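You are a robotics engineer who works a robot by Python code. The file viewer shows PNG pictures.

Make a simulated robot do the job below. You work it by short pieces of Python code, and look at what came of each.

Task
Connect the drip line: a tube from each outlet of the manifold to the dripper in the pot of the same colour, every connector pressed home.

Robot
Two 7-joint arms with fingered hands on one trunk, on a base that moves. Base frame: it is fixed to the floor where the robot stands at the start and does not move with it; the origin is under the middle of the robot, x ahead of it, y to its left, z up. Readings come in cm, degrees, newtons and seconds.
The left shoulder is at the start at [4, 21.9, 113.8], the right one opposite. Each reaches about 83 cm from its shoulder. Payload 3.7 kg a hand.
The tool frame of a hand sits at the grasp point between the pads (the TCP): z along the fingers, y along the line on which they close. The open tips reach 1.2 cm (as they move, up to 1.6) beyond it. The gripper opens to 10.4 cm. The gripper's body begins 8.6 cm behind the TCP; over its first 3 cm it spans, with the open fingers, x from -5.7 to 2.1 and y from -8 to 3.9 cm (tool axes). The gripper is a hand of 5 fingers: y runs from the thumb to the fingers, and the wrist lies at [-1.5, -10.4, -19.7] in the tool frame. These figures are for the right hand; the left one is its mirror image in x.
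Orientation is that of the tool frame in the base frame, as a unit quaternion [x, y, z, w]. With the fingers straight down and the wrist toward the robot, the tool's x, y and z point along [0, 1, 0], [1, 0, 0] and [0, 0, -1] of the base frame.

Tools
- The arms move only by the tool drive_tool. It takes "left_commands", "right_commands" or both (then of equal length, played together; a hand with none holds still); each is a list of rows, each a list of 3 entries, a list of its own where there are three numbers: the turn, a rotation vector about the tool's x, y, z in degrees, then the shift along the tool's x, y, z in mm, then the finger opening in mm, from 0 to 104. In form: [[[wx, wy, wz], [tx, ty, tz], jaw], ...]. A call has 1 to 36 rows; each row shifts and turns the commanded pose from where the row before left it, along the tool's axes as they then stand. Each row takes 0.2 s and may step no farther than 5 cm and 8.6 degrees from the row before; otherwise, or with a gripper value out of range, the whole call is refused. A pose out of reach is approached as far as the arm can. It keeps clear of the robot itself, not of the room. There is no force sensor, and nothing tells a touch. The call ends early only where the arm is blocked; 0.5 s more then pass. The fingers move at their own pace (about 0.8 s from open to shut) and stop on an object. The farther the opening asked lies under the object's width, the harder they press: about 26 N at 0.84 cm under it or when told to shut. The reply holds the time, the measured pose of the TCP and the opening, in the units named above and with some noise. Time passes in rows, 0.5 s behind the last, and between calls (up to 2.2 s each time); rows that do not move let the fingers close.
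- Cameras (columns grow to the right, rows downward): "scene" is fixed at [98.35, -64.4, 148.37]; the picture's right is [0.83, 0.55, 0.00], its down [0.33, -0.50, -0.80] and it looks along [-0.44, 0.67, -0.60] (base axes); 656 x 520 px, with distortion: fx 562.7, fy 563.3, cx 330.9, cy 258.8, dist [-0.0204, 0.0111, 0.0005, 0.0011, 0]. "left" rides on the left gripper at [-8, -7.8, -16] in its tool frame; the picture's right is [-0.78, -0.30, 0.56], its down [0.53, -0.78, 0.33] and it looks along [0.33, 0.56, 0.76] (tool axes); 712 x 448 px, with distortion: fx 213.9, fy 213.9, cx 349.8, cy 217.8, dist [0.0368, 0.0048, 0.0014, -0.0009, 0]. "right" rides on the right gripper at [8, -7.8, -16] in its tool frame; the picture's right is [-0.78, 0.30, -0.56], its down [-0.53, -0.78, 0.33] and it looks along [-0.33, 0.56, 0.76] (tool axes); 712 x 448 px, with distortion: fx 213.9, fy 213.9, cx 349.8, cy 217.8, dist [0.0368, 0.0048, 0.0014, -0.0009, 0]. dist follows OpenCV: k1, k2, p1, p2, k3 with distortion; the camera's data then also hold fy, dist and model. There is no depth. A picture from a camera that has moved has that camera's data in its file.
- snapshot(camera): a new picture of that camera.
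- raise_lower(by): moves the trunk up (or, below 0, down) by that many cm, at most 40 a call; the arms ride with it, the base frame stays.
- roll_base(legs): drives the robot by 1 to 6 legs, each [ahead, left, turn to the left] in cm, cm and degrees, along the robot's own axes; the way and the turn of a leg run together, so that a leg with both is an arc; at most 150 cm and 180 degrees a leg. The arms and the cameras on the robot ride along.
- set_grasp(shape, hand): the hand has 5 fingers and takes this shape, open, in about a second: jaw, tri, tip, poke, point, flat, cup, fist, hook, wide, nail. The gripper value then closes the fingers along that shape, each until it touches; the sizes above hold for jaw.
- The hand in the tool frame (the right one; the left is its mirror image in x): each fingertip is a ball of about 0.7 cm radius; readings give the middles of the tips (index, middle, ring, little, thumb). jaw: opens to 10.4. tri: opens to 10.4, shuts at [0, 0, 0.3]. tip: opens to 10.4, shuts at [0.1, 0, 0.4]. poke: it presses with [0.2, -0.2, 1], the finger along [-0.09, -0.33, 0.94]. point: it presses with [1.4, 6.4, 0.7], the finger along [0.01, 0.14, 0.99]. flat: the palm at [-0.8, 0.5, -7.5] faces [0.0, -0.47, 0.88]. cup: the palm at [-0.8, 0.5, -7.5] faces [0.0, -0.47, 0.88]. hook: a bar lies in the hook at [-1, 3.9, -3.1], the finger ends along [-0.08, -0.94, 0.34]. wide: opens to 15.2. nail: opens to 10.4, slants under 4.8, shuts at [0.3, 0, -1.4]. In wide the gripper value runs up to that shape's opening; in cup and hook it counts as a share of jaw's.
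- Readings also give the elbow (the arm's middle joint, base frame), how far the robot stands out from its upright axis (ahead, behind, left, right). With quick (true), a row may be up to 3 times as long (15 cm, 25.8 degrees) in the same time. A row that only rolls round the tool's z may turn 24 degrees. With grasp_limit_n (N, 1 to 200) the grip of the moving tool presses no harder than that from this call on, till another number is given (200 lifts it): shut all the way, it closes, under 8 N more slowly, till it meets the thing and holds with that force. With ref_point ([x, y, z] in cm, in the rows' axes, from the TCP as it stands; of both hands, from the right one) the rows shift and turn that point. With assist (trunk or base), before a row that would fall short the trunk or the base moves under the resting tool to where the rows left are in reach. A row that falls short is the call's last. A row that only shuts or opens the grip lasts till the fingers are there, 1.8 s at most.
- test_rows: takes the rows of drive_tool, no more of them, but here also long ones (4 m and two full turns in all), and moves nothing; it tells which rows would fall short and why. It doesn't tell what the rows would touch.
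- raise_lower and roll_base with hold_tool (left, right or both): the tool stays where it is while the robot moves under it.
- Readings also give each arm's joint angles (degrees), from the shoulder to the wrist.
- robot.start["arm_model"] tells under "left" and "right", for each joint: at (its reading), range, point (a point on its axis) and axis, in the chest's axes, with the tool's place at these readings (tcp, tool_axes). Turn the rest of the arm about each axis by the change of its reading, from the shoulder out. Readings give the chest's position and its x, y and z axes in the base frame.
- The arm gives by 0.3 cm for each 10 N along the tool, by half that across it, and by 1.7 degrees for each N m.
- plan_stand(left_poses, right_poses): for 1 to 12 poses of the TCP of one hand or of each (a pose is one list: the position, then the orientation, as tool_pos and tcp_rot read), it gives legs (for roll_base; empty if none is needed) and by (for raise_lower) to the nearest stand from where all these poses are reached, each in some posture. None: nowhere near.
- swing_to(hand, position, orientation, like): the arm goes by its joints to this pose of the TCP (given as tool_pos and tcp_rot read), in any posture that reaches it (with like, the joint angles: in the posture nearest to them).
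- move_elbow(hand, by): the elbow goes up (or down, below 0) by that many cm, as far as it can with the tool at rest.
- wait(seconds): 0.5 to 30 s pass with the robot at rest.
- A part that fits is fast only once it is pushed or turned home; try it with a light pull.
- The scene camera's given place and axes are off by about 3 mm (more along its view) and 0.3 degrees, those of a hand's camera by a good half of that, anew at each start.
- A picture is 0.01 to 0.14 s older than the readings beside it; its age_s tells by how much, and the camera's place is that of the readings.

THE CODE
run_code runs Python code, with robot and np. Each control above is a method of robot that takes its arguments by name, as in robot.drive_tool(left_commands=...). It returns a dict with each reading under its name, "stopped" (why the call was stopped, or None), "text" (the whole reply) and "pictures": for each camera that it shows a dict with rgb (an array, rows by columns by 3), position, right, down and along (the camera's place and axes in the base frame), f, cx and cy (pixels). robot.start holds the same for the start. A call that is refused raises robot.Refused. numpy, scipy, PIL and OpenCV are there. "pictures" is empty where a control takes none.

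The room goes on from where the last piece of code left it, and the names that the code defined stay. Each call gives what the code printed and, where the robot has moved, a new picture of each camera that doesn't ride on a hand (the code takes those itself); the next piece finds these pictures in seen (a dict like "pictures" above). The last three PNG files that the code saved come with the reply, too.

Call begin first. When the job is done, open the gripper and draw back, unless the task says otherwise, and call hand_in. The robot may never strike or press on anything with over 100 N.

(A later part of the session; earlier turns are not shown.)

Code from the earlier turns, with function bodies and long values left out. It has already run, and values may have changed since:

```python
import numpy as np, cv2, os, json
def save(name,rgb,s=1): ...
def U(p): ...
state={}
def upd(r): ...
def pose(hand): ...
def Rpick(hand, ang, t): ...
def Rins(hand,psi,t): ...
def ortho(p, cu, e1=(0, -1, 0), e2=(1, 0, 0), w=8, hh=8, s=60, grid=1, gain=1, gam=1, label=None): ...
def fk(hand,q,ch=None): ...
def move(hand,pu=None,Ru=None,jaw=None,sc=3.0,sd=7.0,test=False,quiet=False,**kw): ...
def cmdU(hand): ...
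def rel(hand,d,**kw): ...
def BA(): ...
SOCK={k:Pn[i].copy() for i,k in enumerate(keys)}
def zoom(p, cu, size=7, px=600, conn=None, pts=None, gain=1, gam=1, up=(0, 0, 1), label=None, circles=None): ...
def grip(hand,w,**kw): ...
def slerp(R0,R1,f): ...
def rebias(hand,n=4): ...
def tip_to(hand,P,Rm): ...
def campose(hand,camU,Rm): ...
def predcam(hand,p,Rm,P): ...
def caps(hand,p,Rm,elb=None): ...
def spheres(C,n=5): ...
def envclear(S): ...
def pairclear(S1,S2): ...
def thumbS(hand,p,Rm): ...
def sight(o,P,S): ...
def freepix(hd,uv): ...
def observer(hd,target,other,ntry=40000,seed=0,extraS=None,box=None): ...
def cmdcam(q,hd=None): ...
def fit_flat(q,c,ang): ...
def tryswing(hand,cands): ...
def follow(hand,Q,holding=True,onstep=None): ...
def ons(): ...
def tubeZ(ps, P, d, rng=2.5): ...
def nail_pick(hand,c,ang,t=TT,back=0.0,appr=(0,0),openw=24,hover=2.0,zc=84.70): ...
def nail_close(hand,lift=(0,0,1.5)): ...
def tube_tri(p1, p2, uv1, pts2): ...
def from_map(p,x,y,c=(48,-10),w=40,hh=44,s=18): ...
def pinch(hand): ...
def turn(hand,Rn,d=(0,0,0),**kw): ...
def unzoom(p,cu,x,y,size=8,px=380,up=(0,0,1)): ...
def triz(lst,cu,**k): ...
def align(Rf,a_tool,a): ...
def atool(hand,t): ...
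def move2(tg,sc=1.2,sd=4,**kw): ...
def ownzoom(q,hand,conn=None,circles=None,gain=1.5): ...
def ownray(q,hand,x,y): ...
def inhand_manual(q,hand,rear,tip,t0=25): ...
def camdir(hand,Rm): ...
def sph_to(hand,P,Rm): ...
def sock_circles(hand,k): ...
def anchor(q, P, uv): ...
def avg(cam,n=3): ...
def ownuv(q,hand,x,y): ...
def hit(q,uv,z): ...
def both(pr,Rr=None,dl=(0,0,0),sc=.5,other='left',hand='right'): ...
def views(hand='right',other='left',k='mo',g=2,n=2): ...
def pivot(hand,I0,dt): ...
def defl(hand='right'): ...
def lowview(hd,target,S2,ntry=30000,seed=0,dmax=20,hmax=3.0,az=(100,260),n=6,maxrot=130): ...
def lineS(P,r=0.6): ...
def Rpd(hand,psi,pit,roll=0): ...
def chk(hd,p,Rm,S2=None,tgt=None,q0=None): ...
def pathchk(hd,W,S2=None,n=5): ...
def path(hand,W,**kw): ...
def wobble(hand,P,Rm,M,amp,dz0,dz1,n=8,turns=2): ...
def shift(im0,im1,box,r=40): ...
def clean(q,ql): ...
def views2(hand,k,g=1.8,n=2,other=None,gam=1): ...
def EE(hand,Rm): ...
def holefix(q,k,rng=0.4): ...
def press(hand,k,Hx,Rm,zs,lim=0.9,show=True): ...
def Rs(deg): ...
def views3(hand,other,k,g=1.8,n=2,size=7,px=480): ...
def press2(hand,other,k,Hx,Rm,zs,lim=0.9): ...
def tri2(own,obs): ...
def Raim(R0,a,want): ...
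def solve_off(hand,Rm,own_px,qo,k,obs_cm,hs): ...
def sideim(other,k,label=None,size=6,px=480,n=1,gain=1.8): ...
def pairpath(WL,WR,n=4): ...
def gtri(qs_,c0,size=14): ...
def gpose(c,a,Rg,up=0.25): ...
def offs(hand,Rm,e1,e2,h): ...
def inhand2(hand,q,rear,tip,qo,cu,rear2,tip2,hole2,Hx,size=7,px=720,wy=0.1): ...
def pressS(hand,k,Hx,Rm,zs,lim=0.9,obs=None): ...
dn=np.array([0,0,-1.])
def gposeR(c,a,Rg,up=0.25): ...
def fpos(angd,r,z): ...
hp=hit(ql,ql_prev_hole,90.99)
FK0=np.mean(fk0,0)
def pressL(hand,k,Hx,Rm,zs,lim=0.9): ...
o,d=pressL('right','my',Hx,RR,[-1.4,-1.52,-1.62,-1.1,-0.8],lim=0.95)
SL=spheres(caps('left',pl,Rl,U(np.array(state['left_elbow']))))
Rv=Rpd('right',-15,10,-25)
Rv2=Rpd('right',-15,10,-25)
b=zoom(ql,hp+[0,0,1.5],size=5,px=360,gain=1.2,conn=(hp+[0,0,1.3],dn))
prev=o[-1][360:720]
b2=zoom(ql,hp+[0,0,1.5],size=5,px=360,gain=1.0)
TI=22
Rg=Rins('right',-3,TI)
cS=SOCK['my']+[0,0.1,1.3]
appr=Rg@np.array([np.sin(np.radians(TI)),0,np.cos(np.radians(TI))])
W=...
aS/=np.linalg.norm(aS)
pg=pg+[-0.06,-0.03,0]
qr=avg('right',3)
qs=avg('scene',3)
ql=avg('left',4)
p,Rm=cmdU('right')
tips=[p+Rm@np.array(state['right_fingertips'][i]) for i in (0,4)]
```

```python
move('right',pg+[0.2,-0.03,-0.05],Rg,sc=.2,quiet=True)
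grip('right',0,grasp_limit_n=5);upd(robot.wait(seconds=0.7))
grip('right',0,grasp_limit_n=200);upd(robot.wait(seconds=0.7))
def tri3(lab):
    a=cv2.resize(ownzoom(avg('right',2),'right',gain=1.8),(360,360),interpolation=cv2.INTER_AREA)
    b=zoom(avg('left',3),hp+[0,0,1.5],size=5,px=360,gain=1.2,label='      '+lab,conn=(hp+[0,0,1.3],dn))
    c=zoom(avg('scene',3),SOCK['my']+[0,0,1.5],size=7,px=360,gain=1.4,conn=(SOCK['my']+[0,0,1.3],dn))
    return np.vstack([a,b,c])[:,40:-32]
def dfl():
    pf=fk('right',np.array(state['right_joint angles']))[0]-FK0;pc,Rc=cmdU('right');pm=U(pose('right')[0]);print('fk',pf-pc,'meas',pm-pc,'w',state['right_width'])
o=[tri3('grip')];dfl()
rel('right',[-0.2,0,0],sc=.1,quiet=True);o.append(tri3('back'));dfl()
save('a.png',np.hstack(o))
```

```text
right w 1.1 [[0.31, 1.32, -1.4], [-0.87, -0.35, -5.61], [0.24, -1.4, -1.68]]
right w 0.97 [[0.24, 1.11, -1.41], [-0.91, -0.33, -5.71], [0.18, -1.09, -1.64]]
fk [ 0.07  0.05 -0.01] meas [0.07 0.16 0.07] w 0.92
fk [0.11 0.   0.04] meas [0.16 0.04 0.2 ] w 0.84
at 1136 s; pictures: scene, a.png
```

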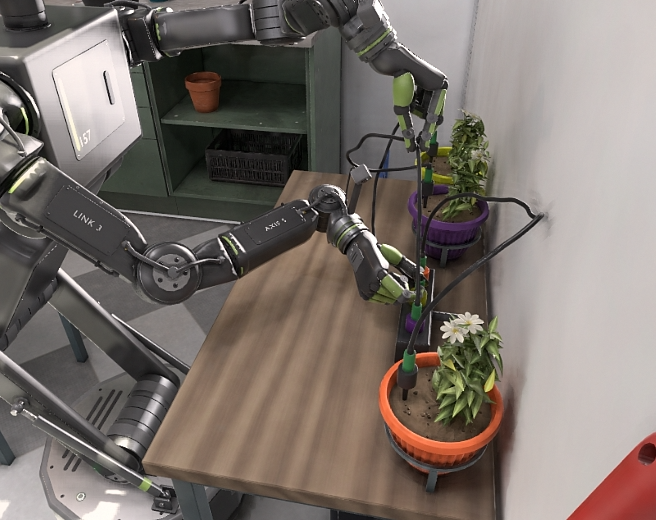

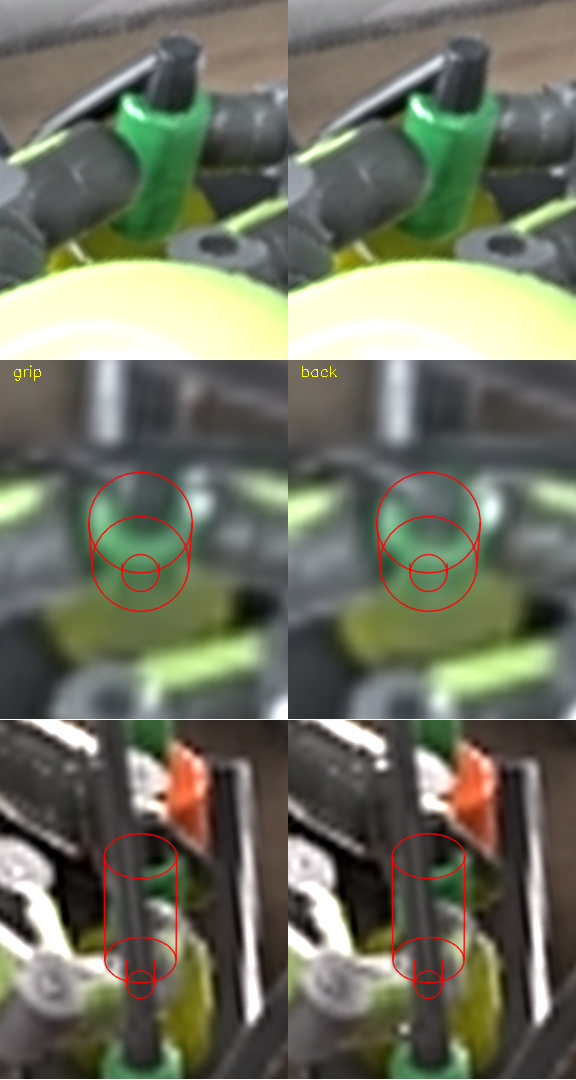

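```python
rel('right',[-0.17,0,0],sc=.1,quiet=True);o=[tri3('back')];dfl()
pz,_=cmdU('right')
for z in (0.12,0.24,0.36):
    move('right',pz+[0,0,z],sc=.06,quiet=True);o.append(tri3('+%.2f'%z));dfl()
    pf=fk('right',np.array(state['right_joint angles']))[0]-FK0
    if (pf-cmdU('right')[0])[2]<-0.17: break
save('a.png',np.hstack(o))
```

```text
fk [0.22 0.04 0.07] meas [0.27 0.02 0.19] w 0.78
fk [ 0.17  0.   -0.11] meas [0.32 0.07 0.06] w 0.79
fk [ 0.09 -0.06 -0.11] meas [ 0.28  0.07 -0.02] w 0.77
fk [ 0.13 -0.04 -0.21] meas [ 0.22  0.07 -0.18] w 0.77
at 1139 s; pictures: scene, a.png
```

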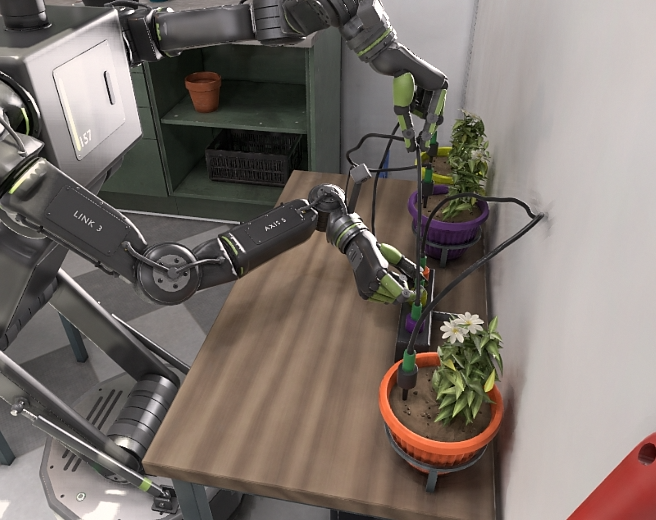

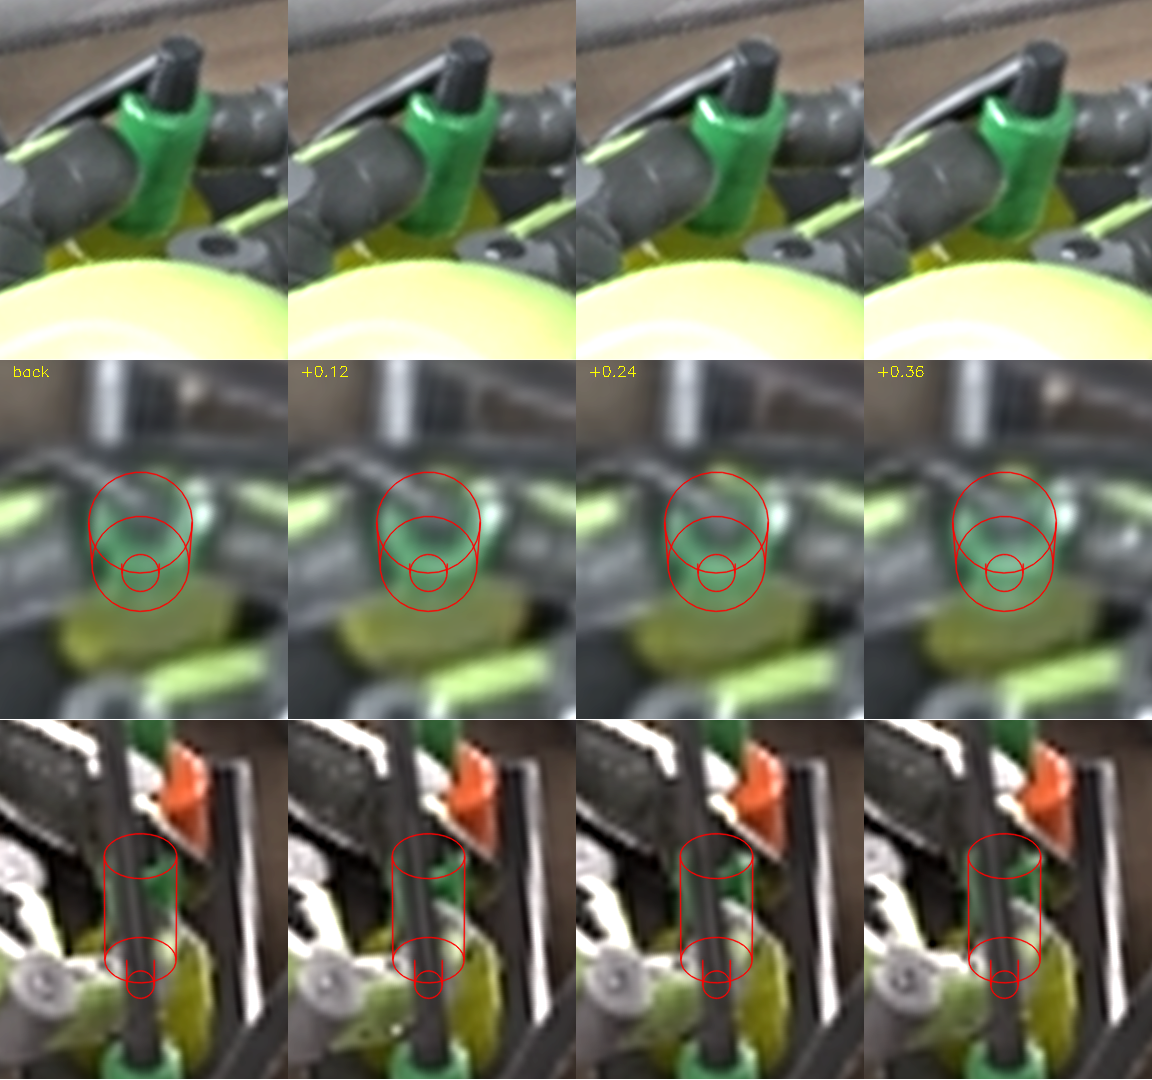

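```python
o=[]
for z in (0,-0.3,-0.55,0.1):
    move('right',pz+[0.04,0,z],sc=.1,quiet=True);o.append(tri3('%.2f'%z));dfl()
save('a.png',np.hstack(o))
ql=avg('left',3);qs=avg('scene',3);qr=avg('right',3)
save('b.png',np.hstack([ortho(ql,SOCK['my']+[-1,2,2.0],w=18,hh=14,s=45,grid=0,gain=1.1),zoom(qr,SOCK['my']+[0,2,1.5],size=14,px=630,gain=1.6)]))
```

```text
fk [ 0.16  0.08 -0.04] meas [0.2  0.08 0.16] w 0.79
fk [-0.08  0.08  0.39] meas [0.22 0.18 0.35] w 0.8
fk [ 0.09 -0.01  0.56] meas [0.21 0.15 0.63] w 0.8
fk [0.04 0.1  0.05] meas [0.17 0.22 0.15] w 0.79
at 1143 s; pictures: scene, a.png, b.png
```

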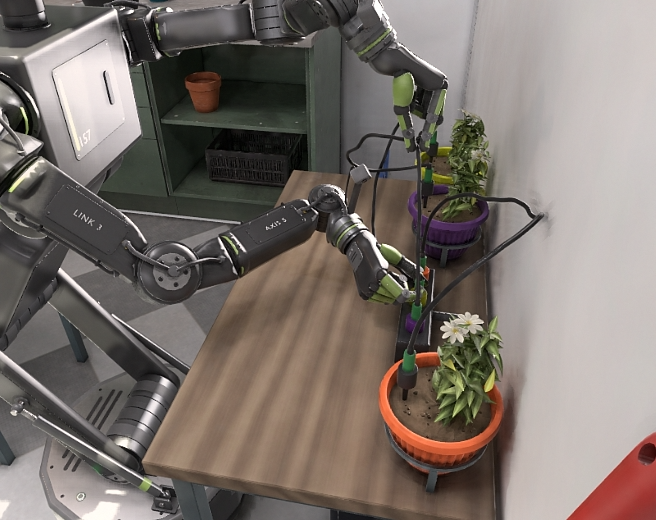

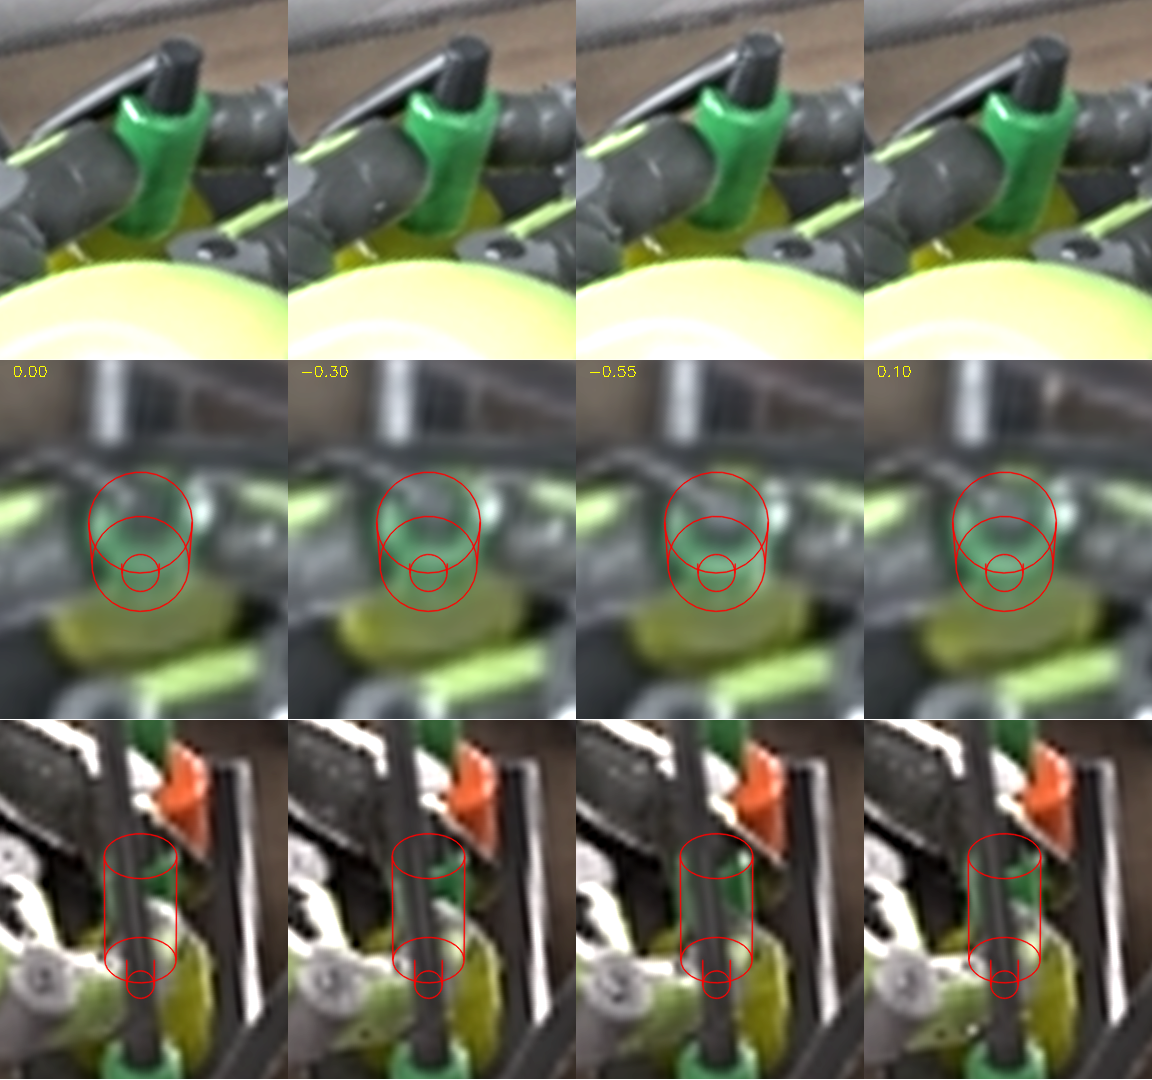

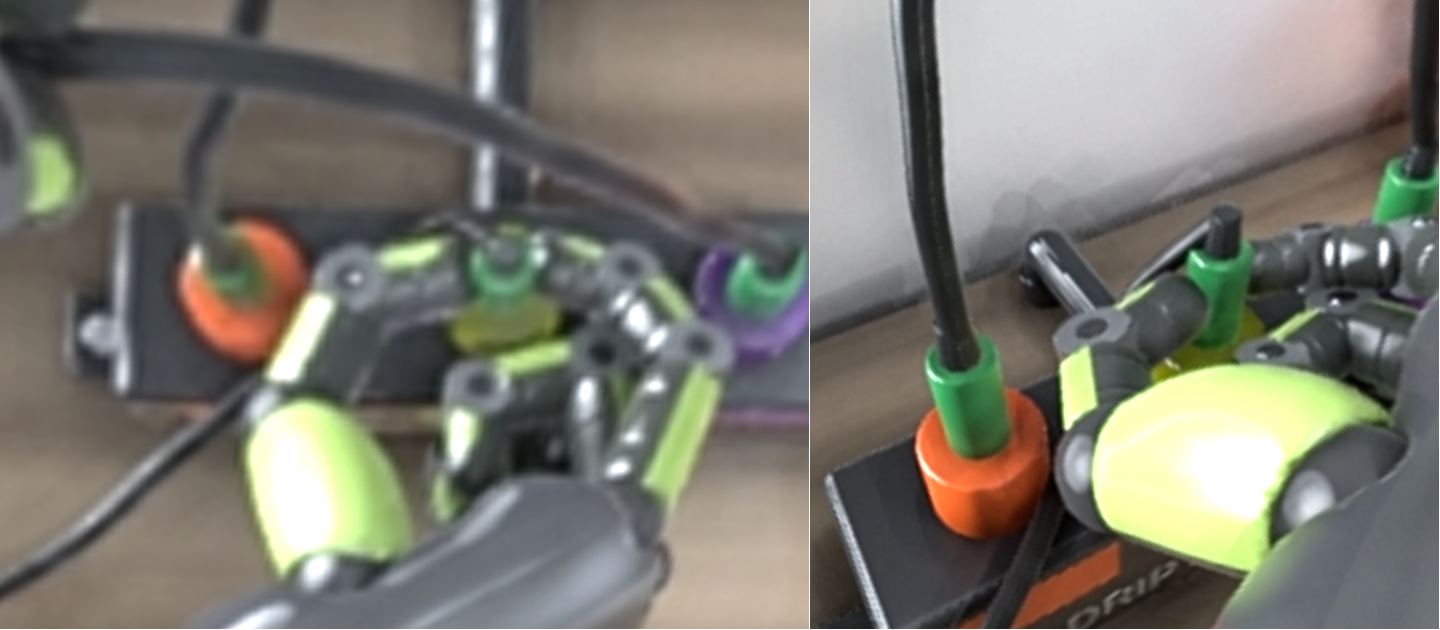

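```python
move('right',pz+[0.2,0,0.12],sc=.1,quiet=True)
grip('right',23)
rel('right',[-1.0,0.05,0.5],sc=0.25,quiet=True);rel('right',[-2.0,0,0.8],sc=0.4,quiet=True);rel('right',[-3.5,-1,1.0],sc=0.8)
ql=avg('left',4);qr=avg('right',3)
save('a.png',np.hstack([zoom(qr,SOCK[k]+[0,0,1.3],size=7,px=360,gain=1.7,label=k) for k in ('mo','my','mp')]+[zoom(ql,hp+[0,0,1.5],size=5,px=360,gain=1.0,conn=(hp+[0,0,1.3],dn))]))
```

```text
right w 2.6 [[0.23, 1.92, -1.39], [-0.84, -0.35, -4.67], [0.36, -2.17, -1.54]]
right U=[ 61.05 -29.25  94.21] w=2.32 q=[39.3, 5.0, -56.3, 86.0, -39.6, -103.6, 155.9] elb=[ 26.28 -41.91  94.76] err=[0.1  0.19 0.17] [0.1  0.08 0.06]
at 1150 s; pictures: scene, a.png
```

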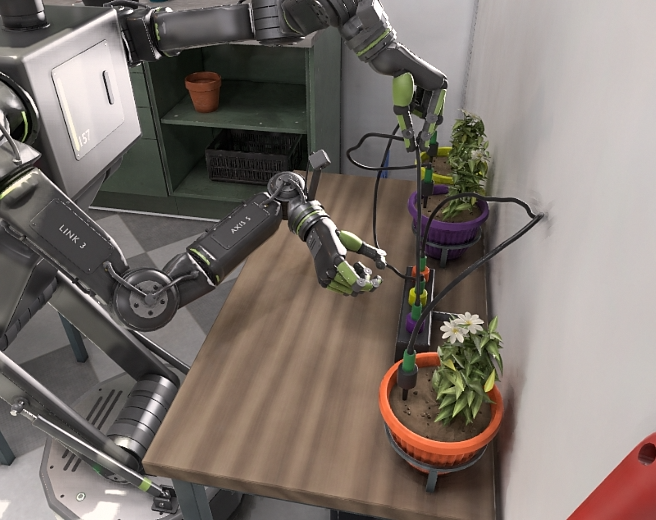

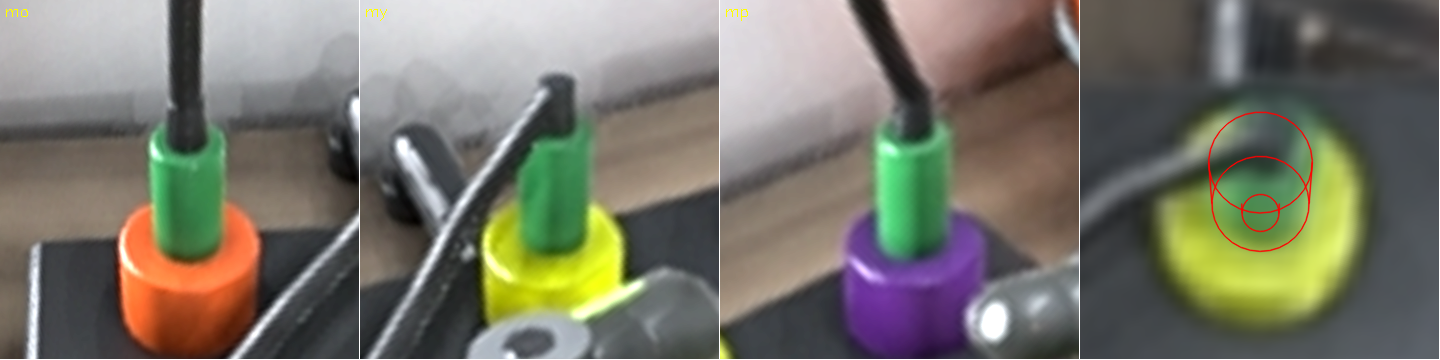

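```python
W=[(np.array([56,-36,99.]),Rins('right',0,25)),(np.array([54,-44,103.]),slerp(Rins('right',0,25),Rv2,0.5)),(np.array([55,-55,107.]),Rv2)]
pathchk('right',W,SL)
for p,Rm in W: move('right',p,Rm,sc=2,sd=6,quiet=True)
pr,Rr=cmdU('right');SR=spheres(caps('right',pr,Rr,U(np.array(state['right_elbow']))))
WL=[(np.array([57,-23,109.5]),Rpick('left',108,-16)),(np.array([51.5,-23,102.]),Rpick('left',108,-14)),(np.array([50,-23,94.]),Rpick('left',108,-12))]
pathchk('left',WL,SR)
print([round(float(np.linalg.norm(p-(SOCK['mp']+[0,0,3.6]))),1) for p,_ in WL],np.linalg.norm(cmdU('left')[0]-(SOCK['mp']+[0,0,3.6])))
move('left',*WL[0],sc=0.8);move('left',*WL[1],sc=0.8)
ql=avg('left',1);qr=avg('right',1)
save('a.png',np.vstack([ql['rgb'],qr['rgb']]),1.5)
```

```text
[ 56. -36.  99.] q [ 18.  -3. -28. 111. -56. -89. 122.] er 0.00 env 3.3 pair 10.4
[ 54. -44. 103.] q [  7.  19. -25. 121. -66. -64.  93.] er 0.00 env 8.5 pair 13.6
[ 55. -55. 107.] q [ -4.  53.  -6. 116. -76. -29.  96.] er 0.00 env 9.1 pair 21.4
16 every row is in reach
[ 57.  -23.  109.5] q [104.  13. -92.  88.  66. -80. 101.] er 0.00 env 8.7 pair 24.7
[ 51.5 -23.  102. ] q [ 99.  14. -97. 102.  59. -83. 114.] er 0.00 env 13.1 pair 20.5
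[ 50. -23.  94.] q [ 87.  13. -98. 102.  47. -85. 116.] er 0.00 env 7.1 pair 16.0
6 every row is in reach
[20.9, 20.0, 19.8] 22.546261914749586
left U=[ 56.96 -22.91 109.6 ] w=0.0 q=[92.9, 11.6, -76.3, 88.6, 54.1, -91.8, 95.2] elb=[ 36.21   7.92 120.81] err=[-0.04  0.09  0.1 ] [0.02 0.1  0.2 ]
left U=[ 51.36 -23.07 101.91] w=0.0 q=[86.3, 13.5, -81.9, 102.2, 48.7, -94.8, 106.2] elb=[ 36.15   8.86 117.26] err=[-0.14 -0.07 -0.09] [0.12 0.21 0.19]
at 1163 s; pictures: scene, a.png
```

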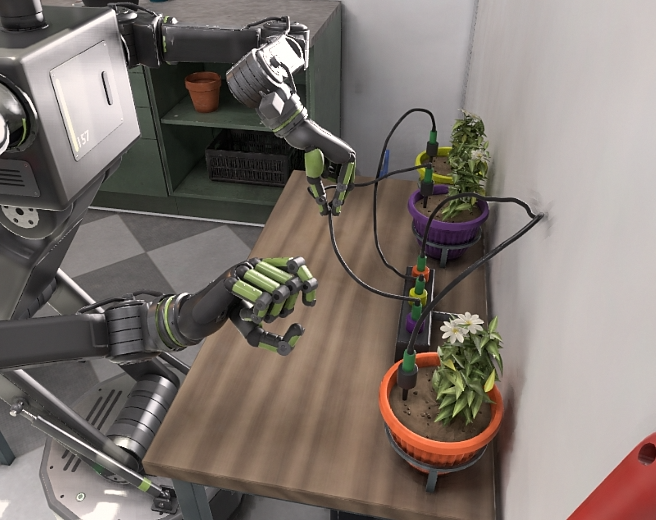

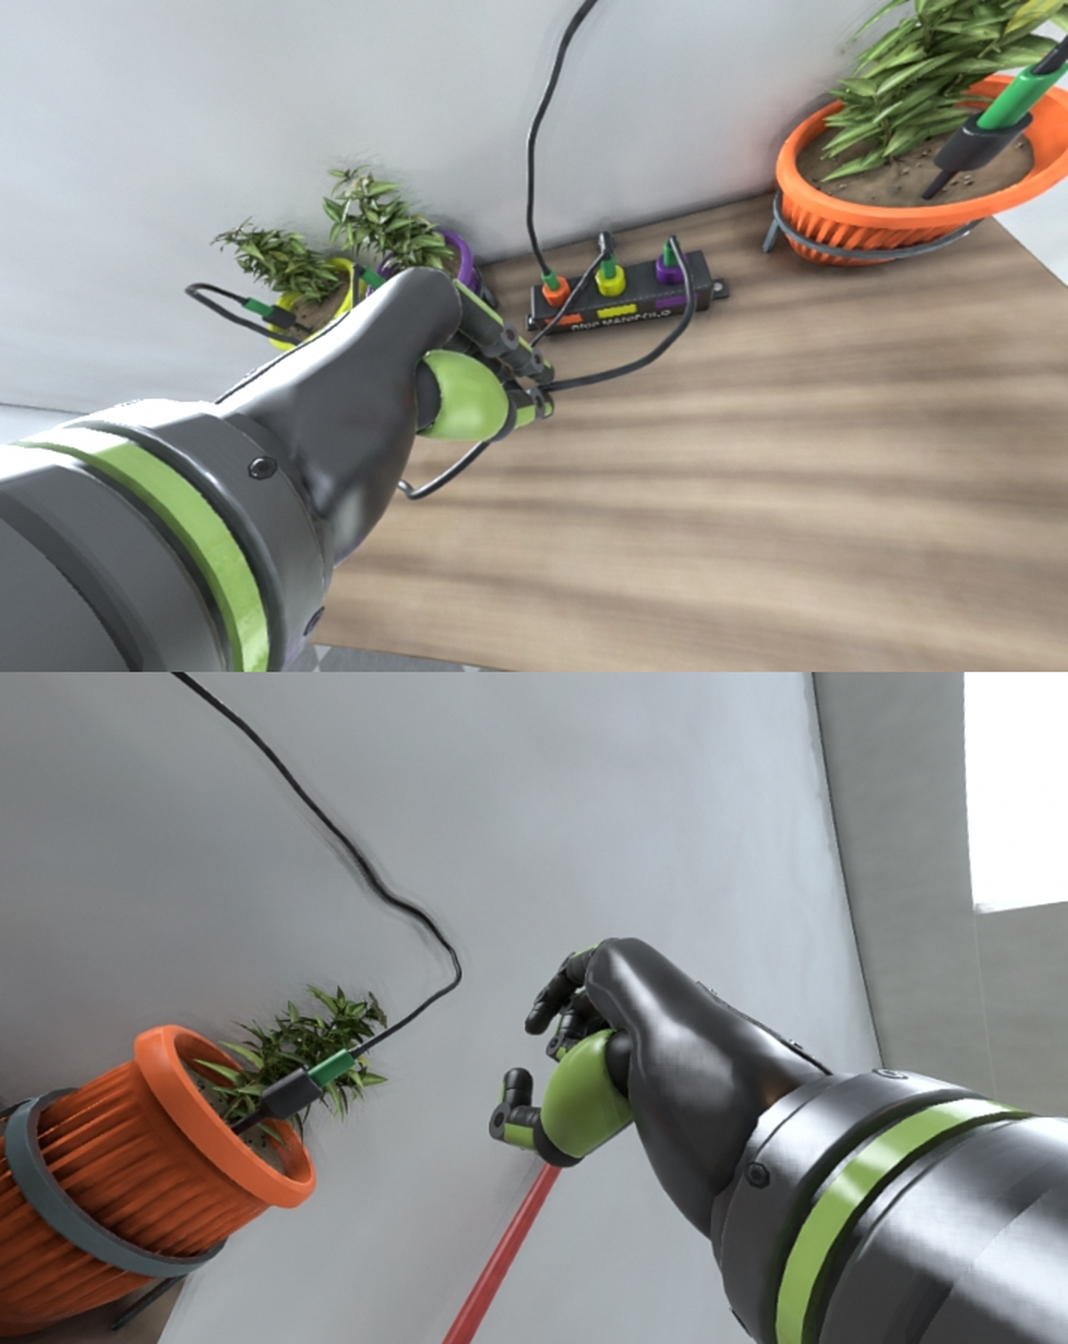

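```python
move('left',*WL[2],sc=0.8)
W3=(np.array([51,-23,88.5]),Rpick('left',105,-12));pathchk('left',[W3],SR)
move('left',*W3,sc=0.6)
grip('left',45)
upd(robot.wait(seconds=1))
rel('left',[0,0,7],sc=1.2,quiet=True)
move('left',[48,-16,108],Rpick('left',100,-20),sc=2)
upd(robot.wait(seconds=2))
ql=avg('left',2);qs=avg('scene',2)
save('a.png',ql['rgb'],2);save('b.png',qs['rgb'],2)
```

```text
left U=[ 49.78 -22.99  94.05] w=0.0 q=[79.0, 13.3, -88.8, 103.5, 40.6, -92.0, 110.7] elb=[ 35.82   8.59 112.76] err=[-0.22  0.01  0.05] [-0.3   0.01  0.14]
[ 51.  -23.   88.5] q [ 74.  13. -92.  98.  35. -84. 107.] er 0.00 env 1.6 pair 13.9
2 every row is in reach
left U=[ 50.89 -22.82  88.46] w=0.0 q=[74.0, 13.9, -93.2, 99.0, 34.4, -83.5, 109.0] elb=[ 35.09   8.82 110.13] err=[-0.11  0.18 -0.04] [-0.37 -0.25  0.38]
left w 4.5 [[-0.91, 2.92, 0.44], [0.8, 3.0, 0.39], [0.04, -3.07, 0.38]]
left U=[ 47.88 -16.1  107.9 ] w=4.53 q=[87.9, 32.6, -74.3, 120.0, 56.4, -89.1, 99.9] elb=[ 32.92  19.   118.96] err=[-0.12 -0.1  -0.1 ] [-0.15 -0.22  0.16]
at 1176 s; pictures: scene, a.png, b.png
```

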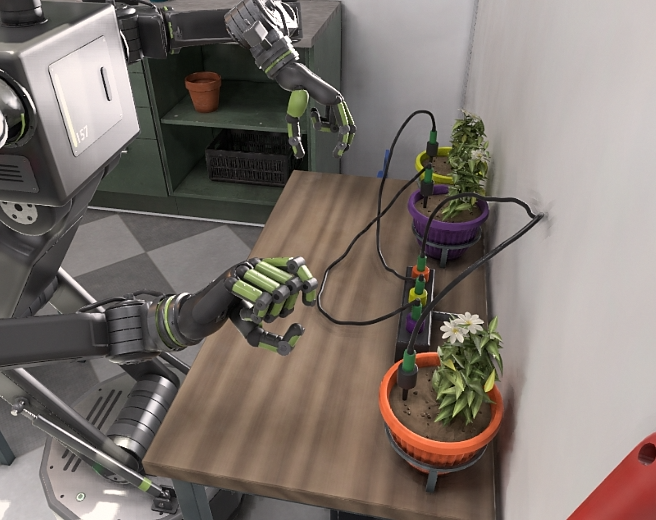

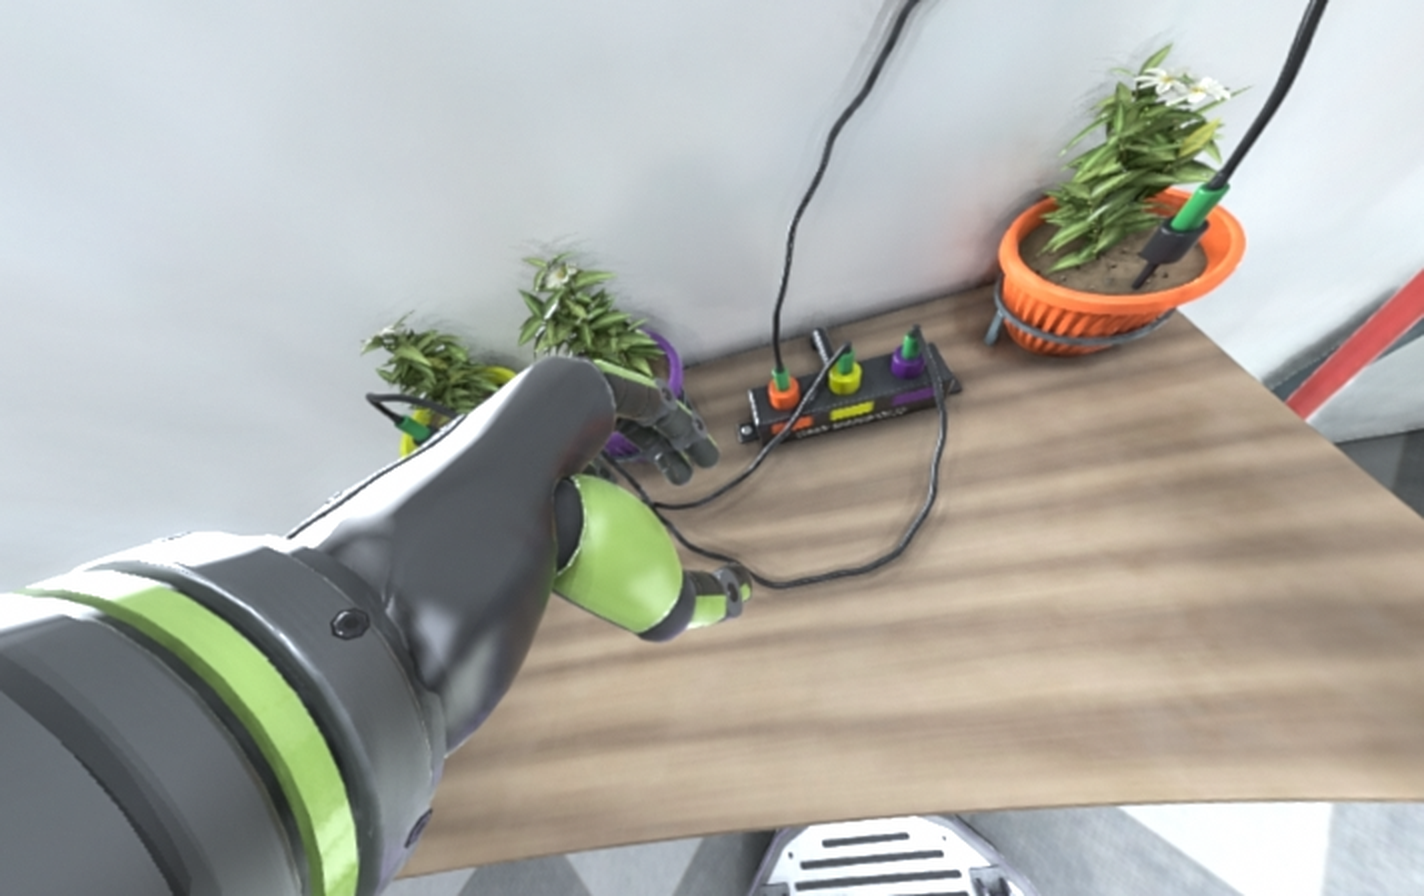

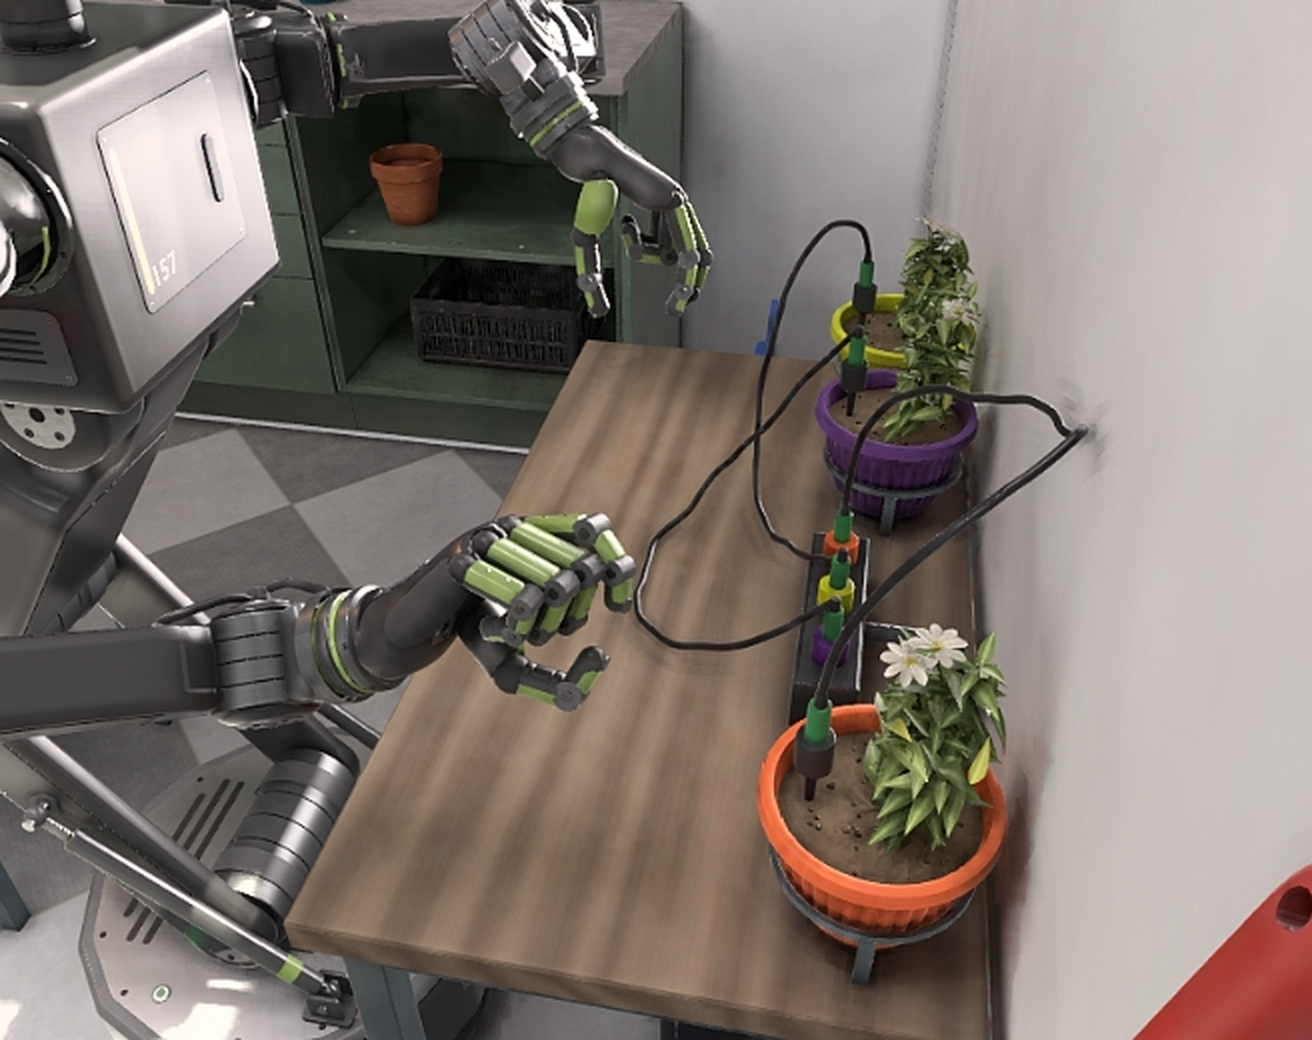

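```python
pr,Rr=cmdU('right');SR=spheres(caps('right',pr,Rr,U(np.array(state['right_elbow']))))
for cam,Rm in [([40,13,99],Rpd('left',0,10,25)),([40,10,99],Rpd('left',10,10,25)),([38,6,99],Rpd('left',15,10,25))]:
    p=campose('left',cam,Rm);chk('left',p,Rm,SR,tgt=SOCK['dy'],q0=[40,50,-70,108,-68,-65,88]);print('   ',predcam('left',p,Rm,SOCK['dp']))
RvL=Rpd('left',10,10,25);pvL=campose('left',[40,10,99],RvL)
p0,R0=cmdU('left')
WL=[(np.array([48,-2,115.]),slerp(R0,RvL,0.25)),(np.array([51,12,115.]),slerp(R0,RvL,0.65)),(pvL+[-1,1,4],RvL),(pvL,RvL)]
pathchk('left',WL,SR)
```

```text
tcp [ 57.57  16.95 106.51] cam [40. 13. 99.] q [ 44.  76. -71. 102. -93. -47. 139.] er 0.00 env 8.7 pair 53.9 [476. 274.]
    [582.92 135.52]
tcp [ 56.62  16.95 106.51] cam [40. 10. 99.] q [ 38.  75. -65. 109. -77. -52. 118.] er 0.00 env 9.5 pair 50.8 [485. 261.]
    [610.73 101.84]
tcp [ 53.95  14.37 106.51] cam [38.  6. 99.] q [ 34.  73. -65. 118. -69. -60. 103.] er 0.00 env 11.2 pair 46.8 [477. 270.]
    [592.59 124.31]
[ 48.  -2. 115.] q [106.  58. -85. 133.  53. -80.  86.] er 0.00 env 14.9 pair 30.8
[ 51.  12. 115.] q [ 75.  85. -75. 137.   3. -51.  78.] er 0.00 env 14.0 pair 43.3
[ 55.62  17.95 110.51] q [ 43.  80. -67. 114. -72. -50. 117.] er 0.00 env 10.7 pair 48.2
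[ 56.62  16.95 106.51] q [ 30.  73. -56. 109. -78. -49. 117.] er 0.00 env 9.5 pair 50.8
14 every row is in reach
at 1176 s; pictures: scene
```

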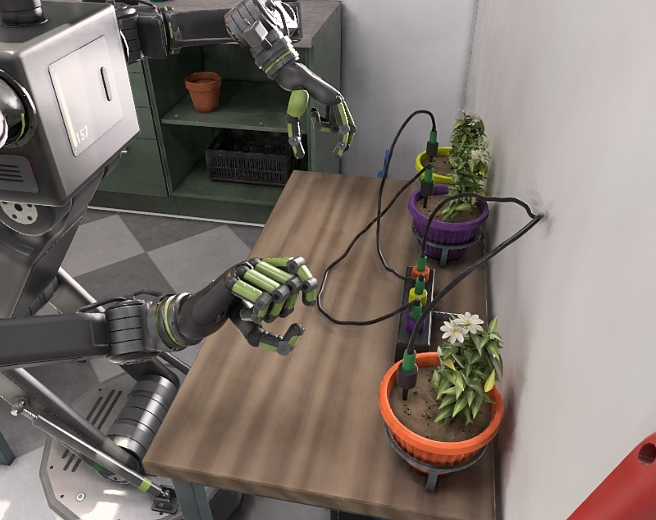

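```python
for p,Rm in WL: move('left',p,Rm,sc=2,sd=6,quiet=True)
pv=campose('right',[42,-32,91.8],Rv)
move('right',pv+[-1,-3,4],Rv,sc=2,quiet=True);move('right',pv,Rv,sc=1)
ql=avg('left',5);qr=avg('right',5)
save('a.png',np.hstack([zoom(qr,SOCK[k]+[0,0,1.0],size=7,px=480,gain=1.6,label=k) for k in ('mo','my','mp')]))
save('b.png',np.hstack([zoom(ql,SOCK[k]+[0,0,1.0],size=7,px=480,gain=1.2,label=k) for k in ('dy','dp')]))
save('c.png',ql['rgb'],2)
```

```text
right U=[ 58.12 -40.34  99.44] w=2.32 q=[30.9, 47.3, -63.4, 106.5, -74.8, -60.5, 89.1] elb=[ 18.04 -62.53 100.16] err=[0.17 0.03 0.13] [0.03 0.24 0.17]
at 1188 s; pictures: scene, a.png, b.png, c.png
```

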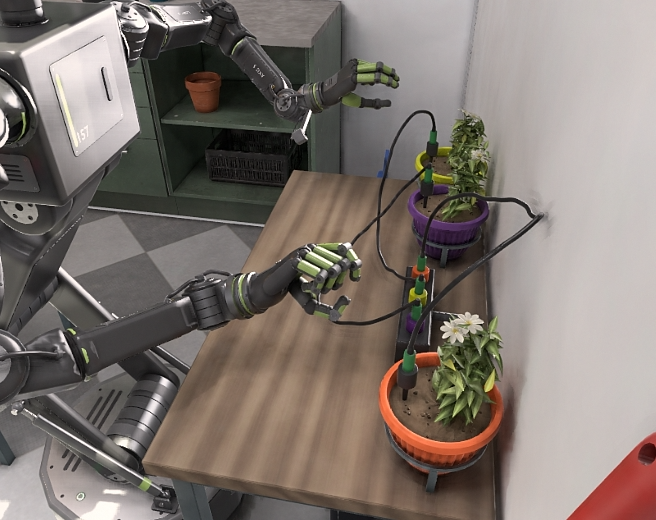

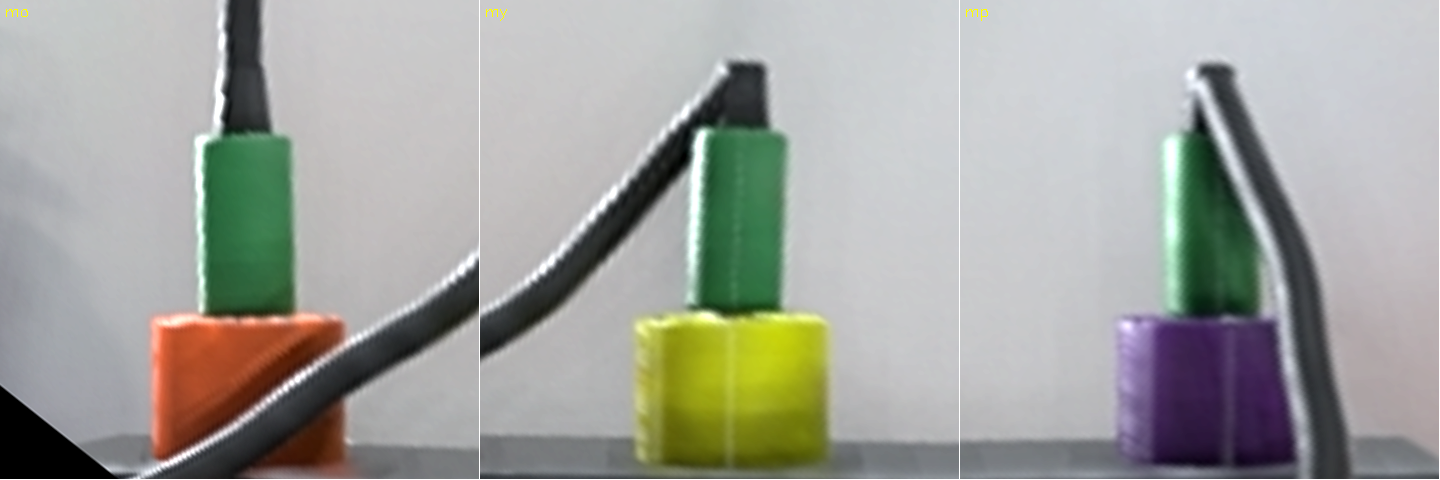

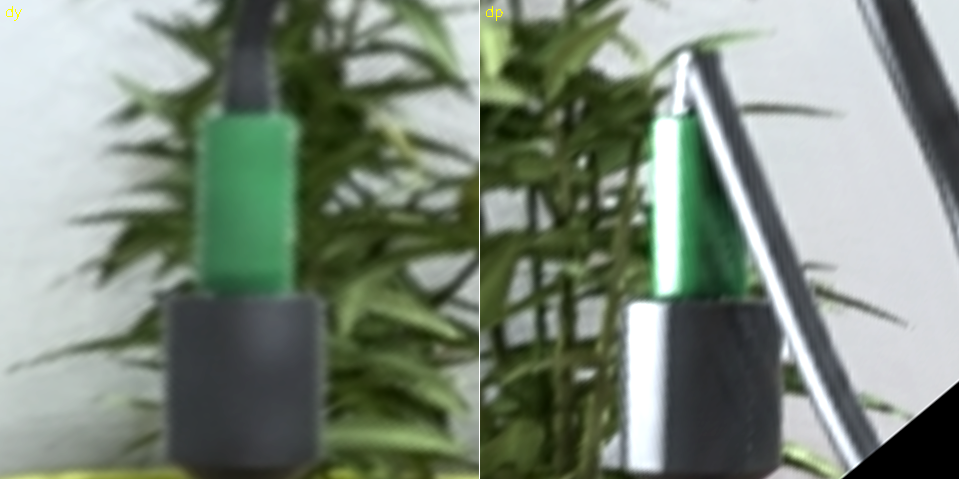

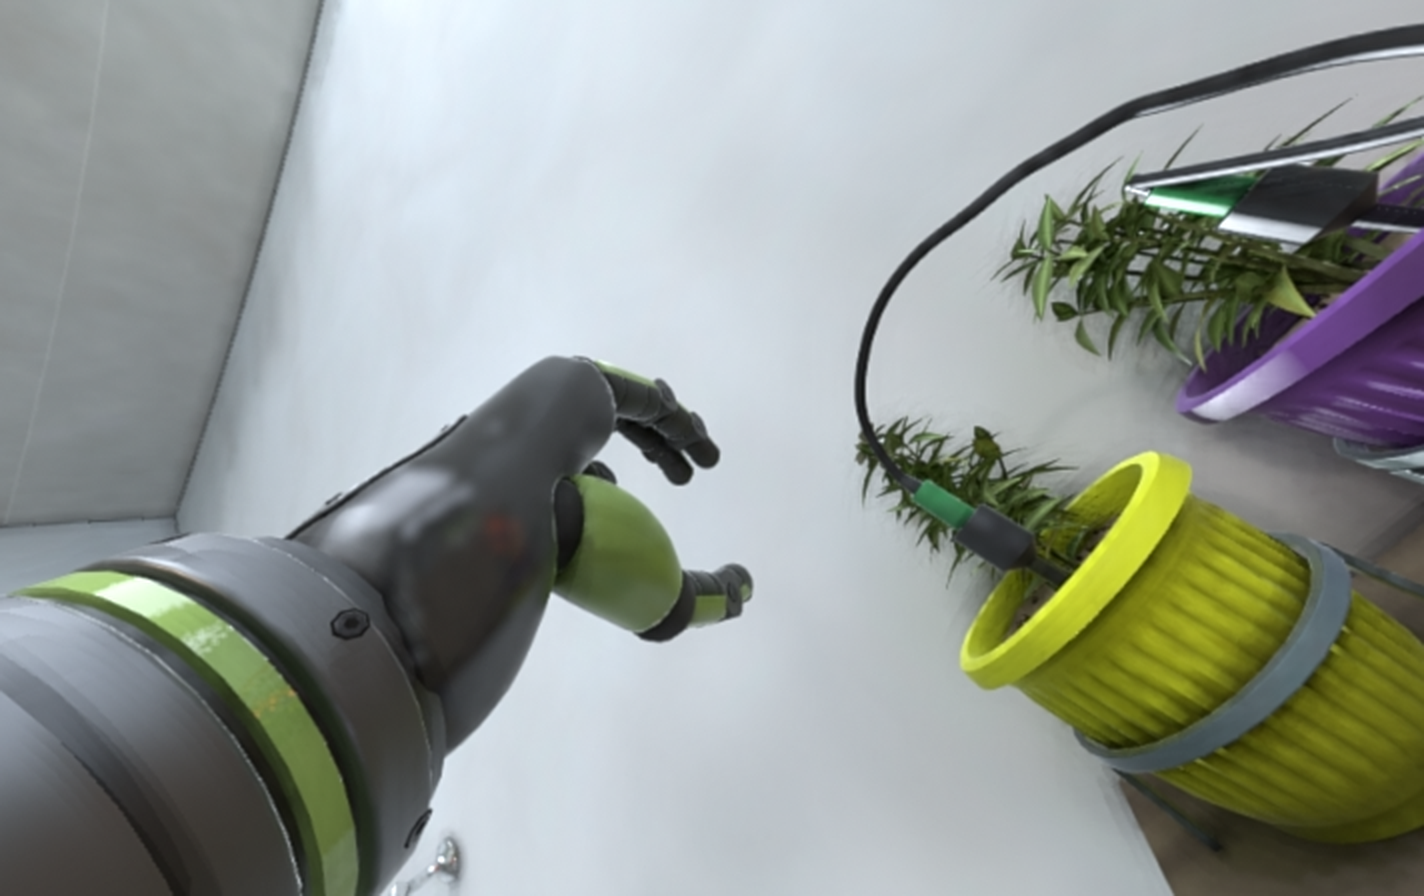

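```python
qr=avg('right',8);qs=avg('scene',8)
o=[ortho(qr,SOCK[k]+[0,0,1.5],e1=(0,-1,0),e2=(0,0,1),w=3.6,hh=5.4,s=130,grid=1,gain=1.6,label=k) for k in ('mo','my','mp')]
save('a.png',np.hstack(o))
save('b.png',np.hstack([zoom(qs,SOCK[k]+[0,0,1.3],size=6,px=480,gain=1.4,label=k,conn=(SOCK[k]+[0,0,1.3],dn)) for k in ('mo','my','mp')]))
```

```text
at 1188 s; pictures: a.png, b.png
```

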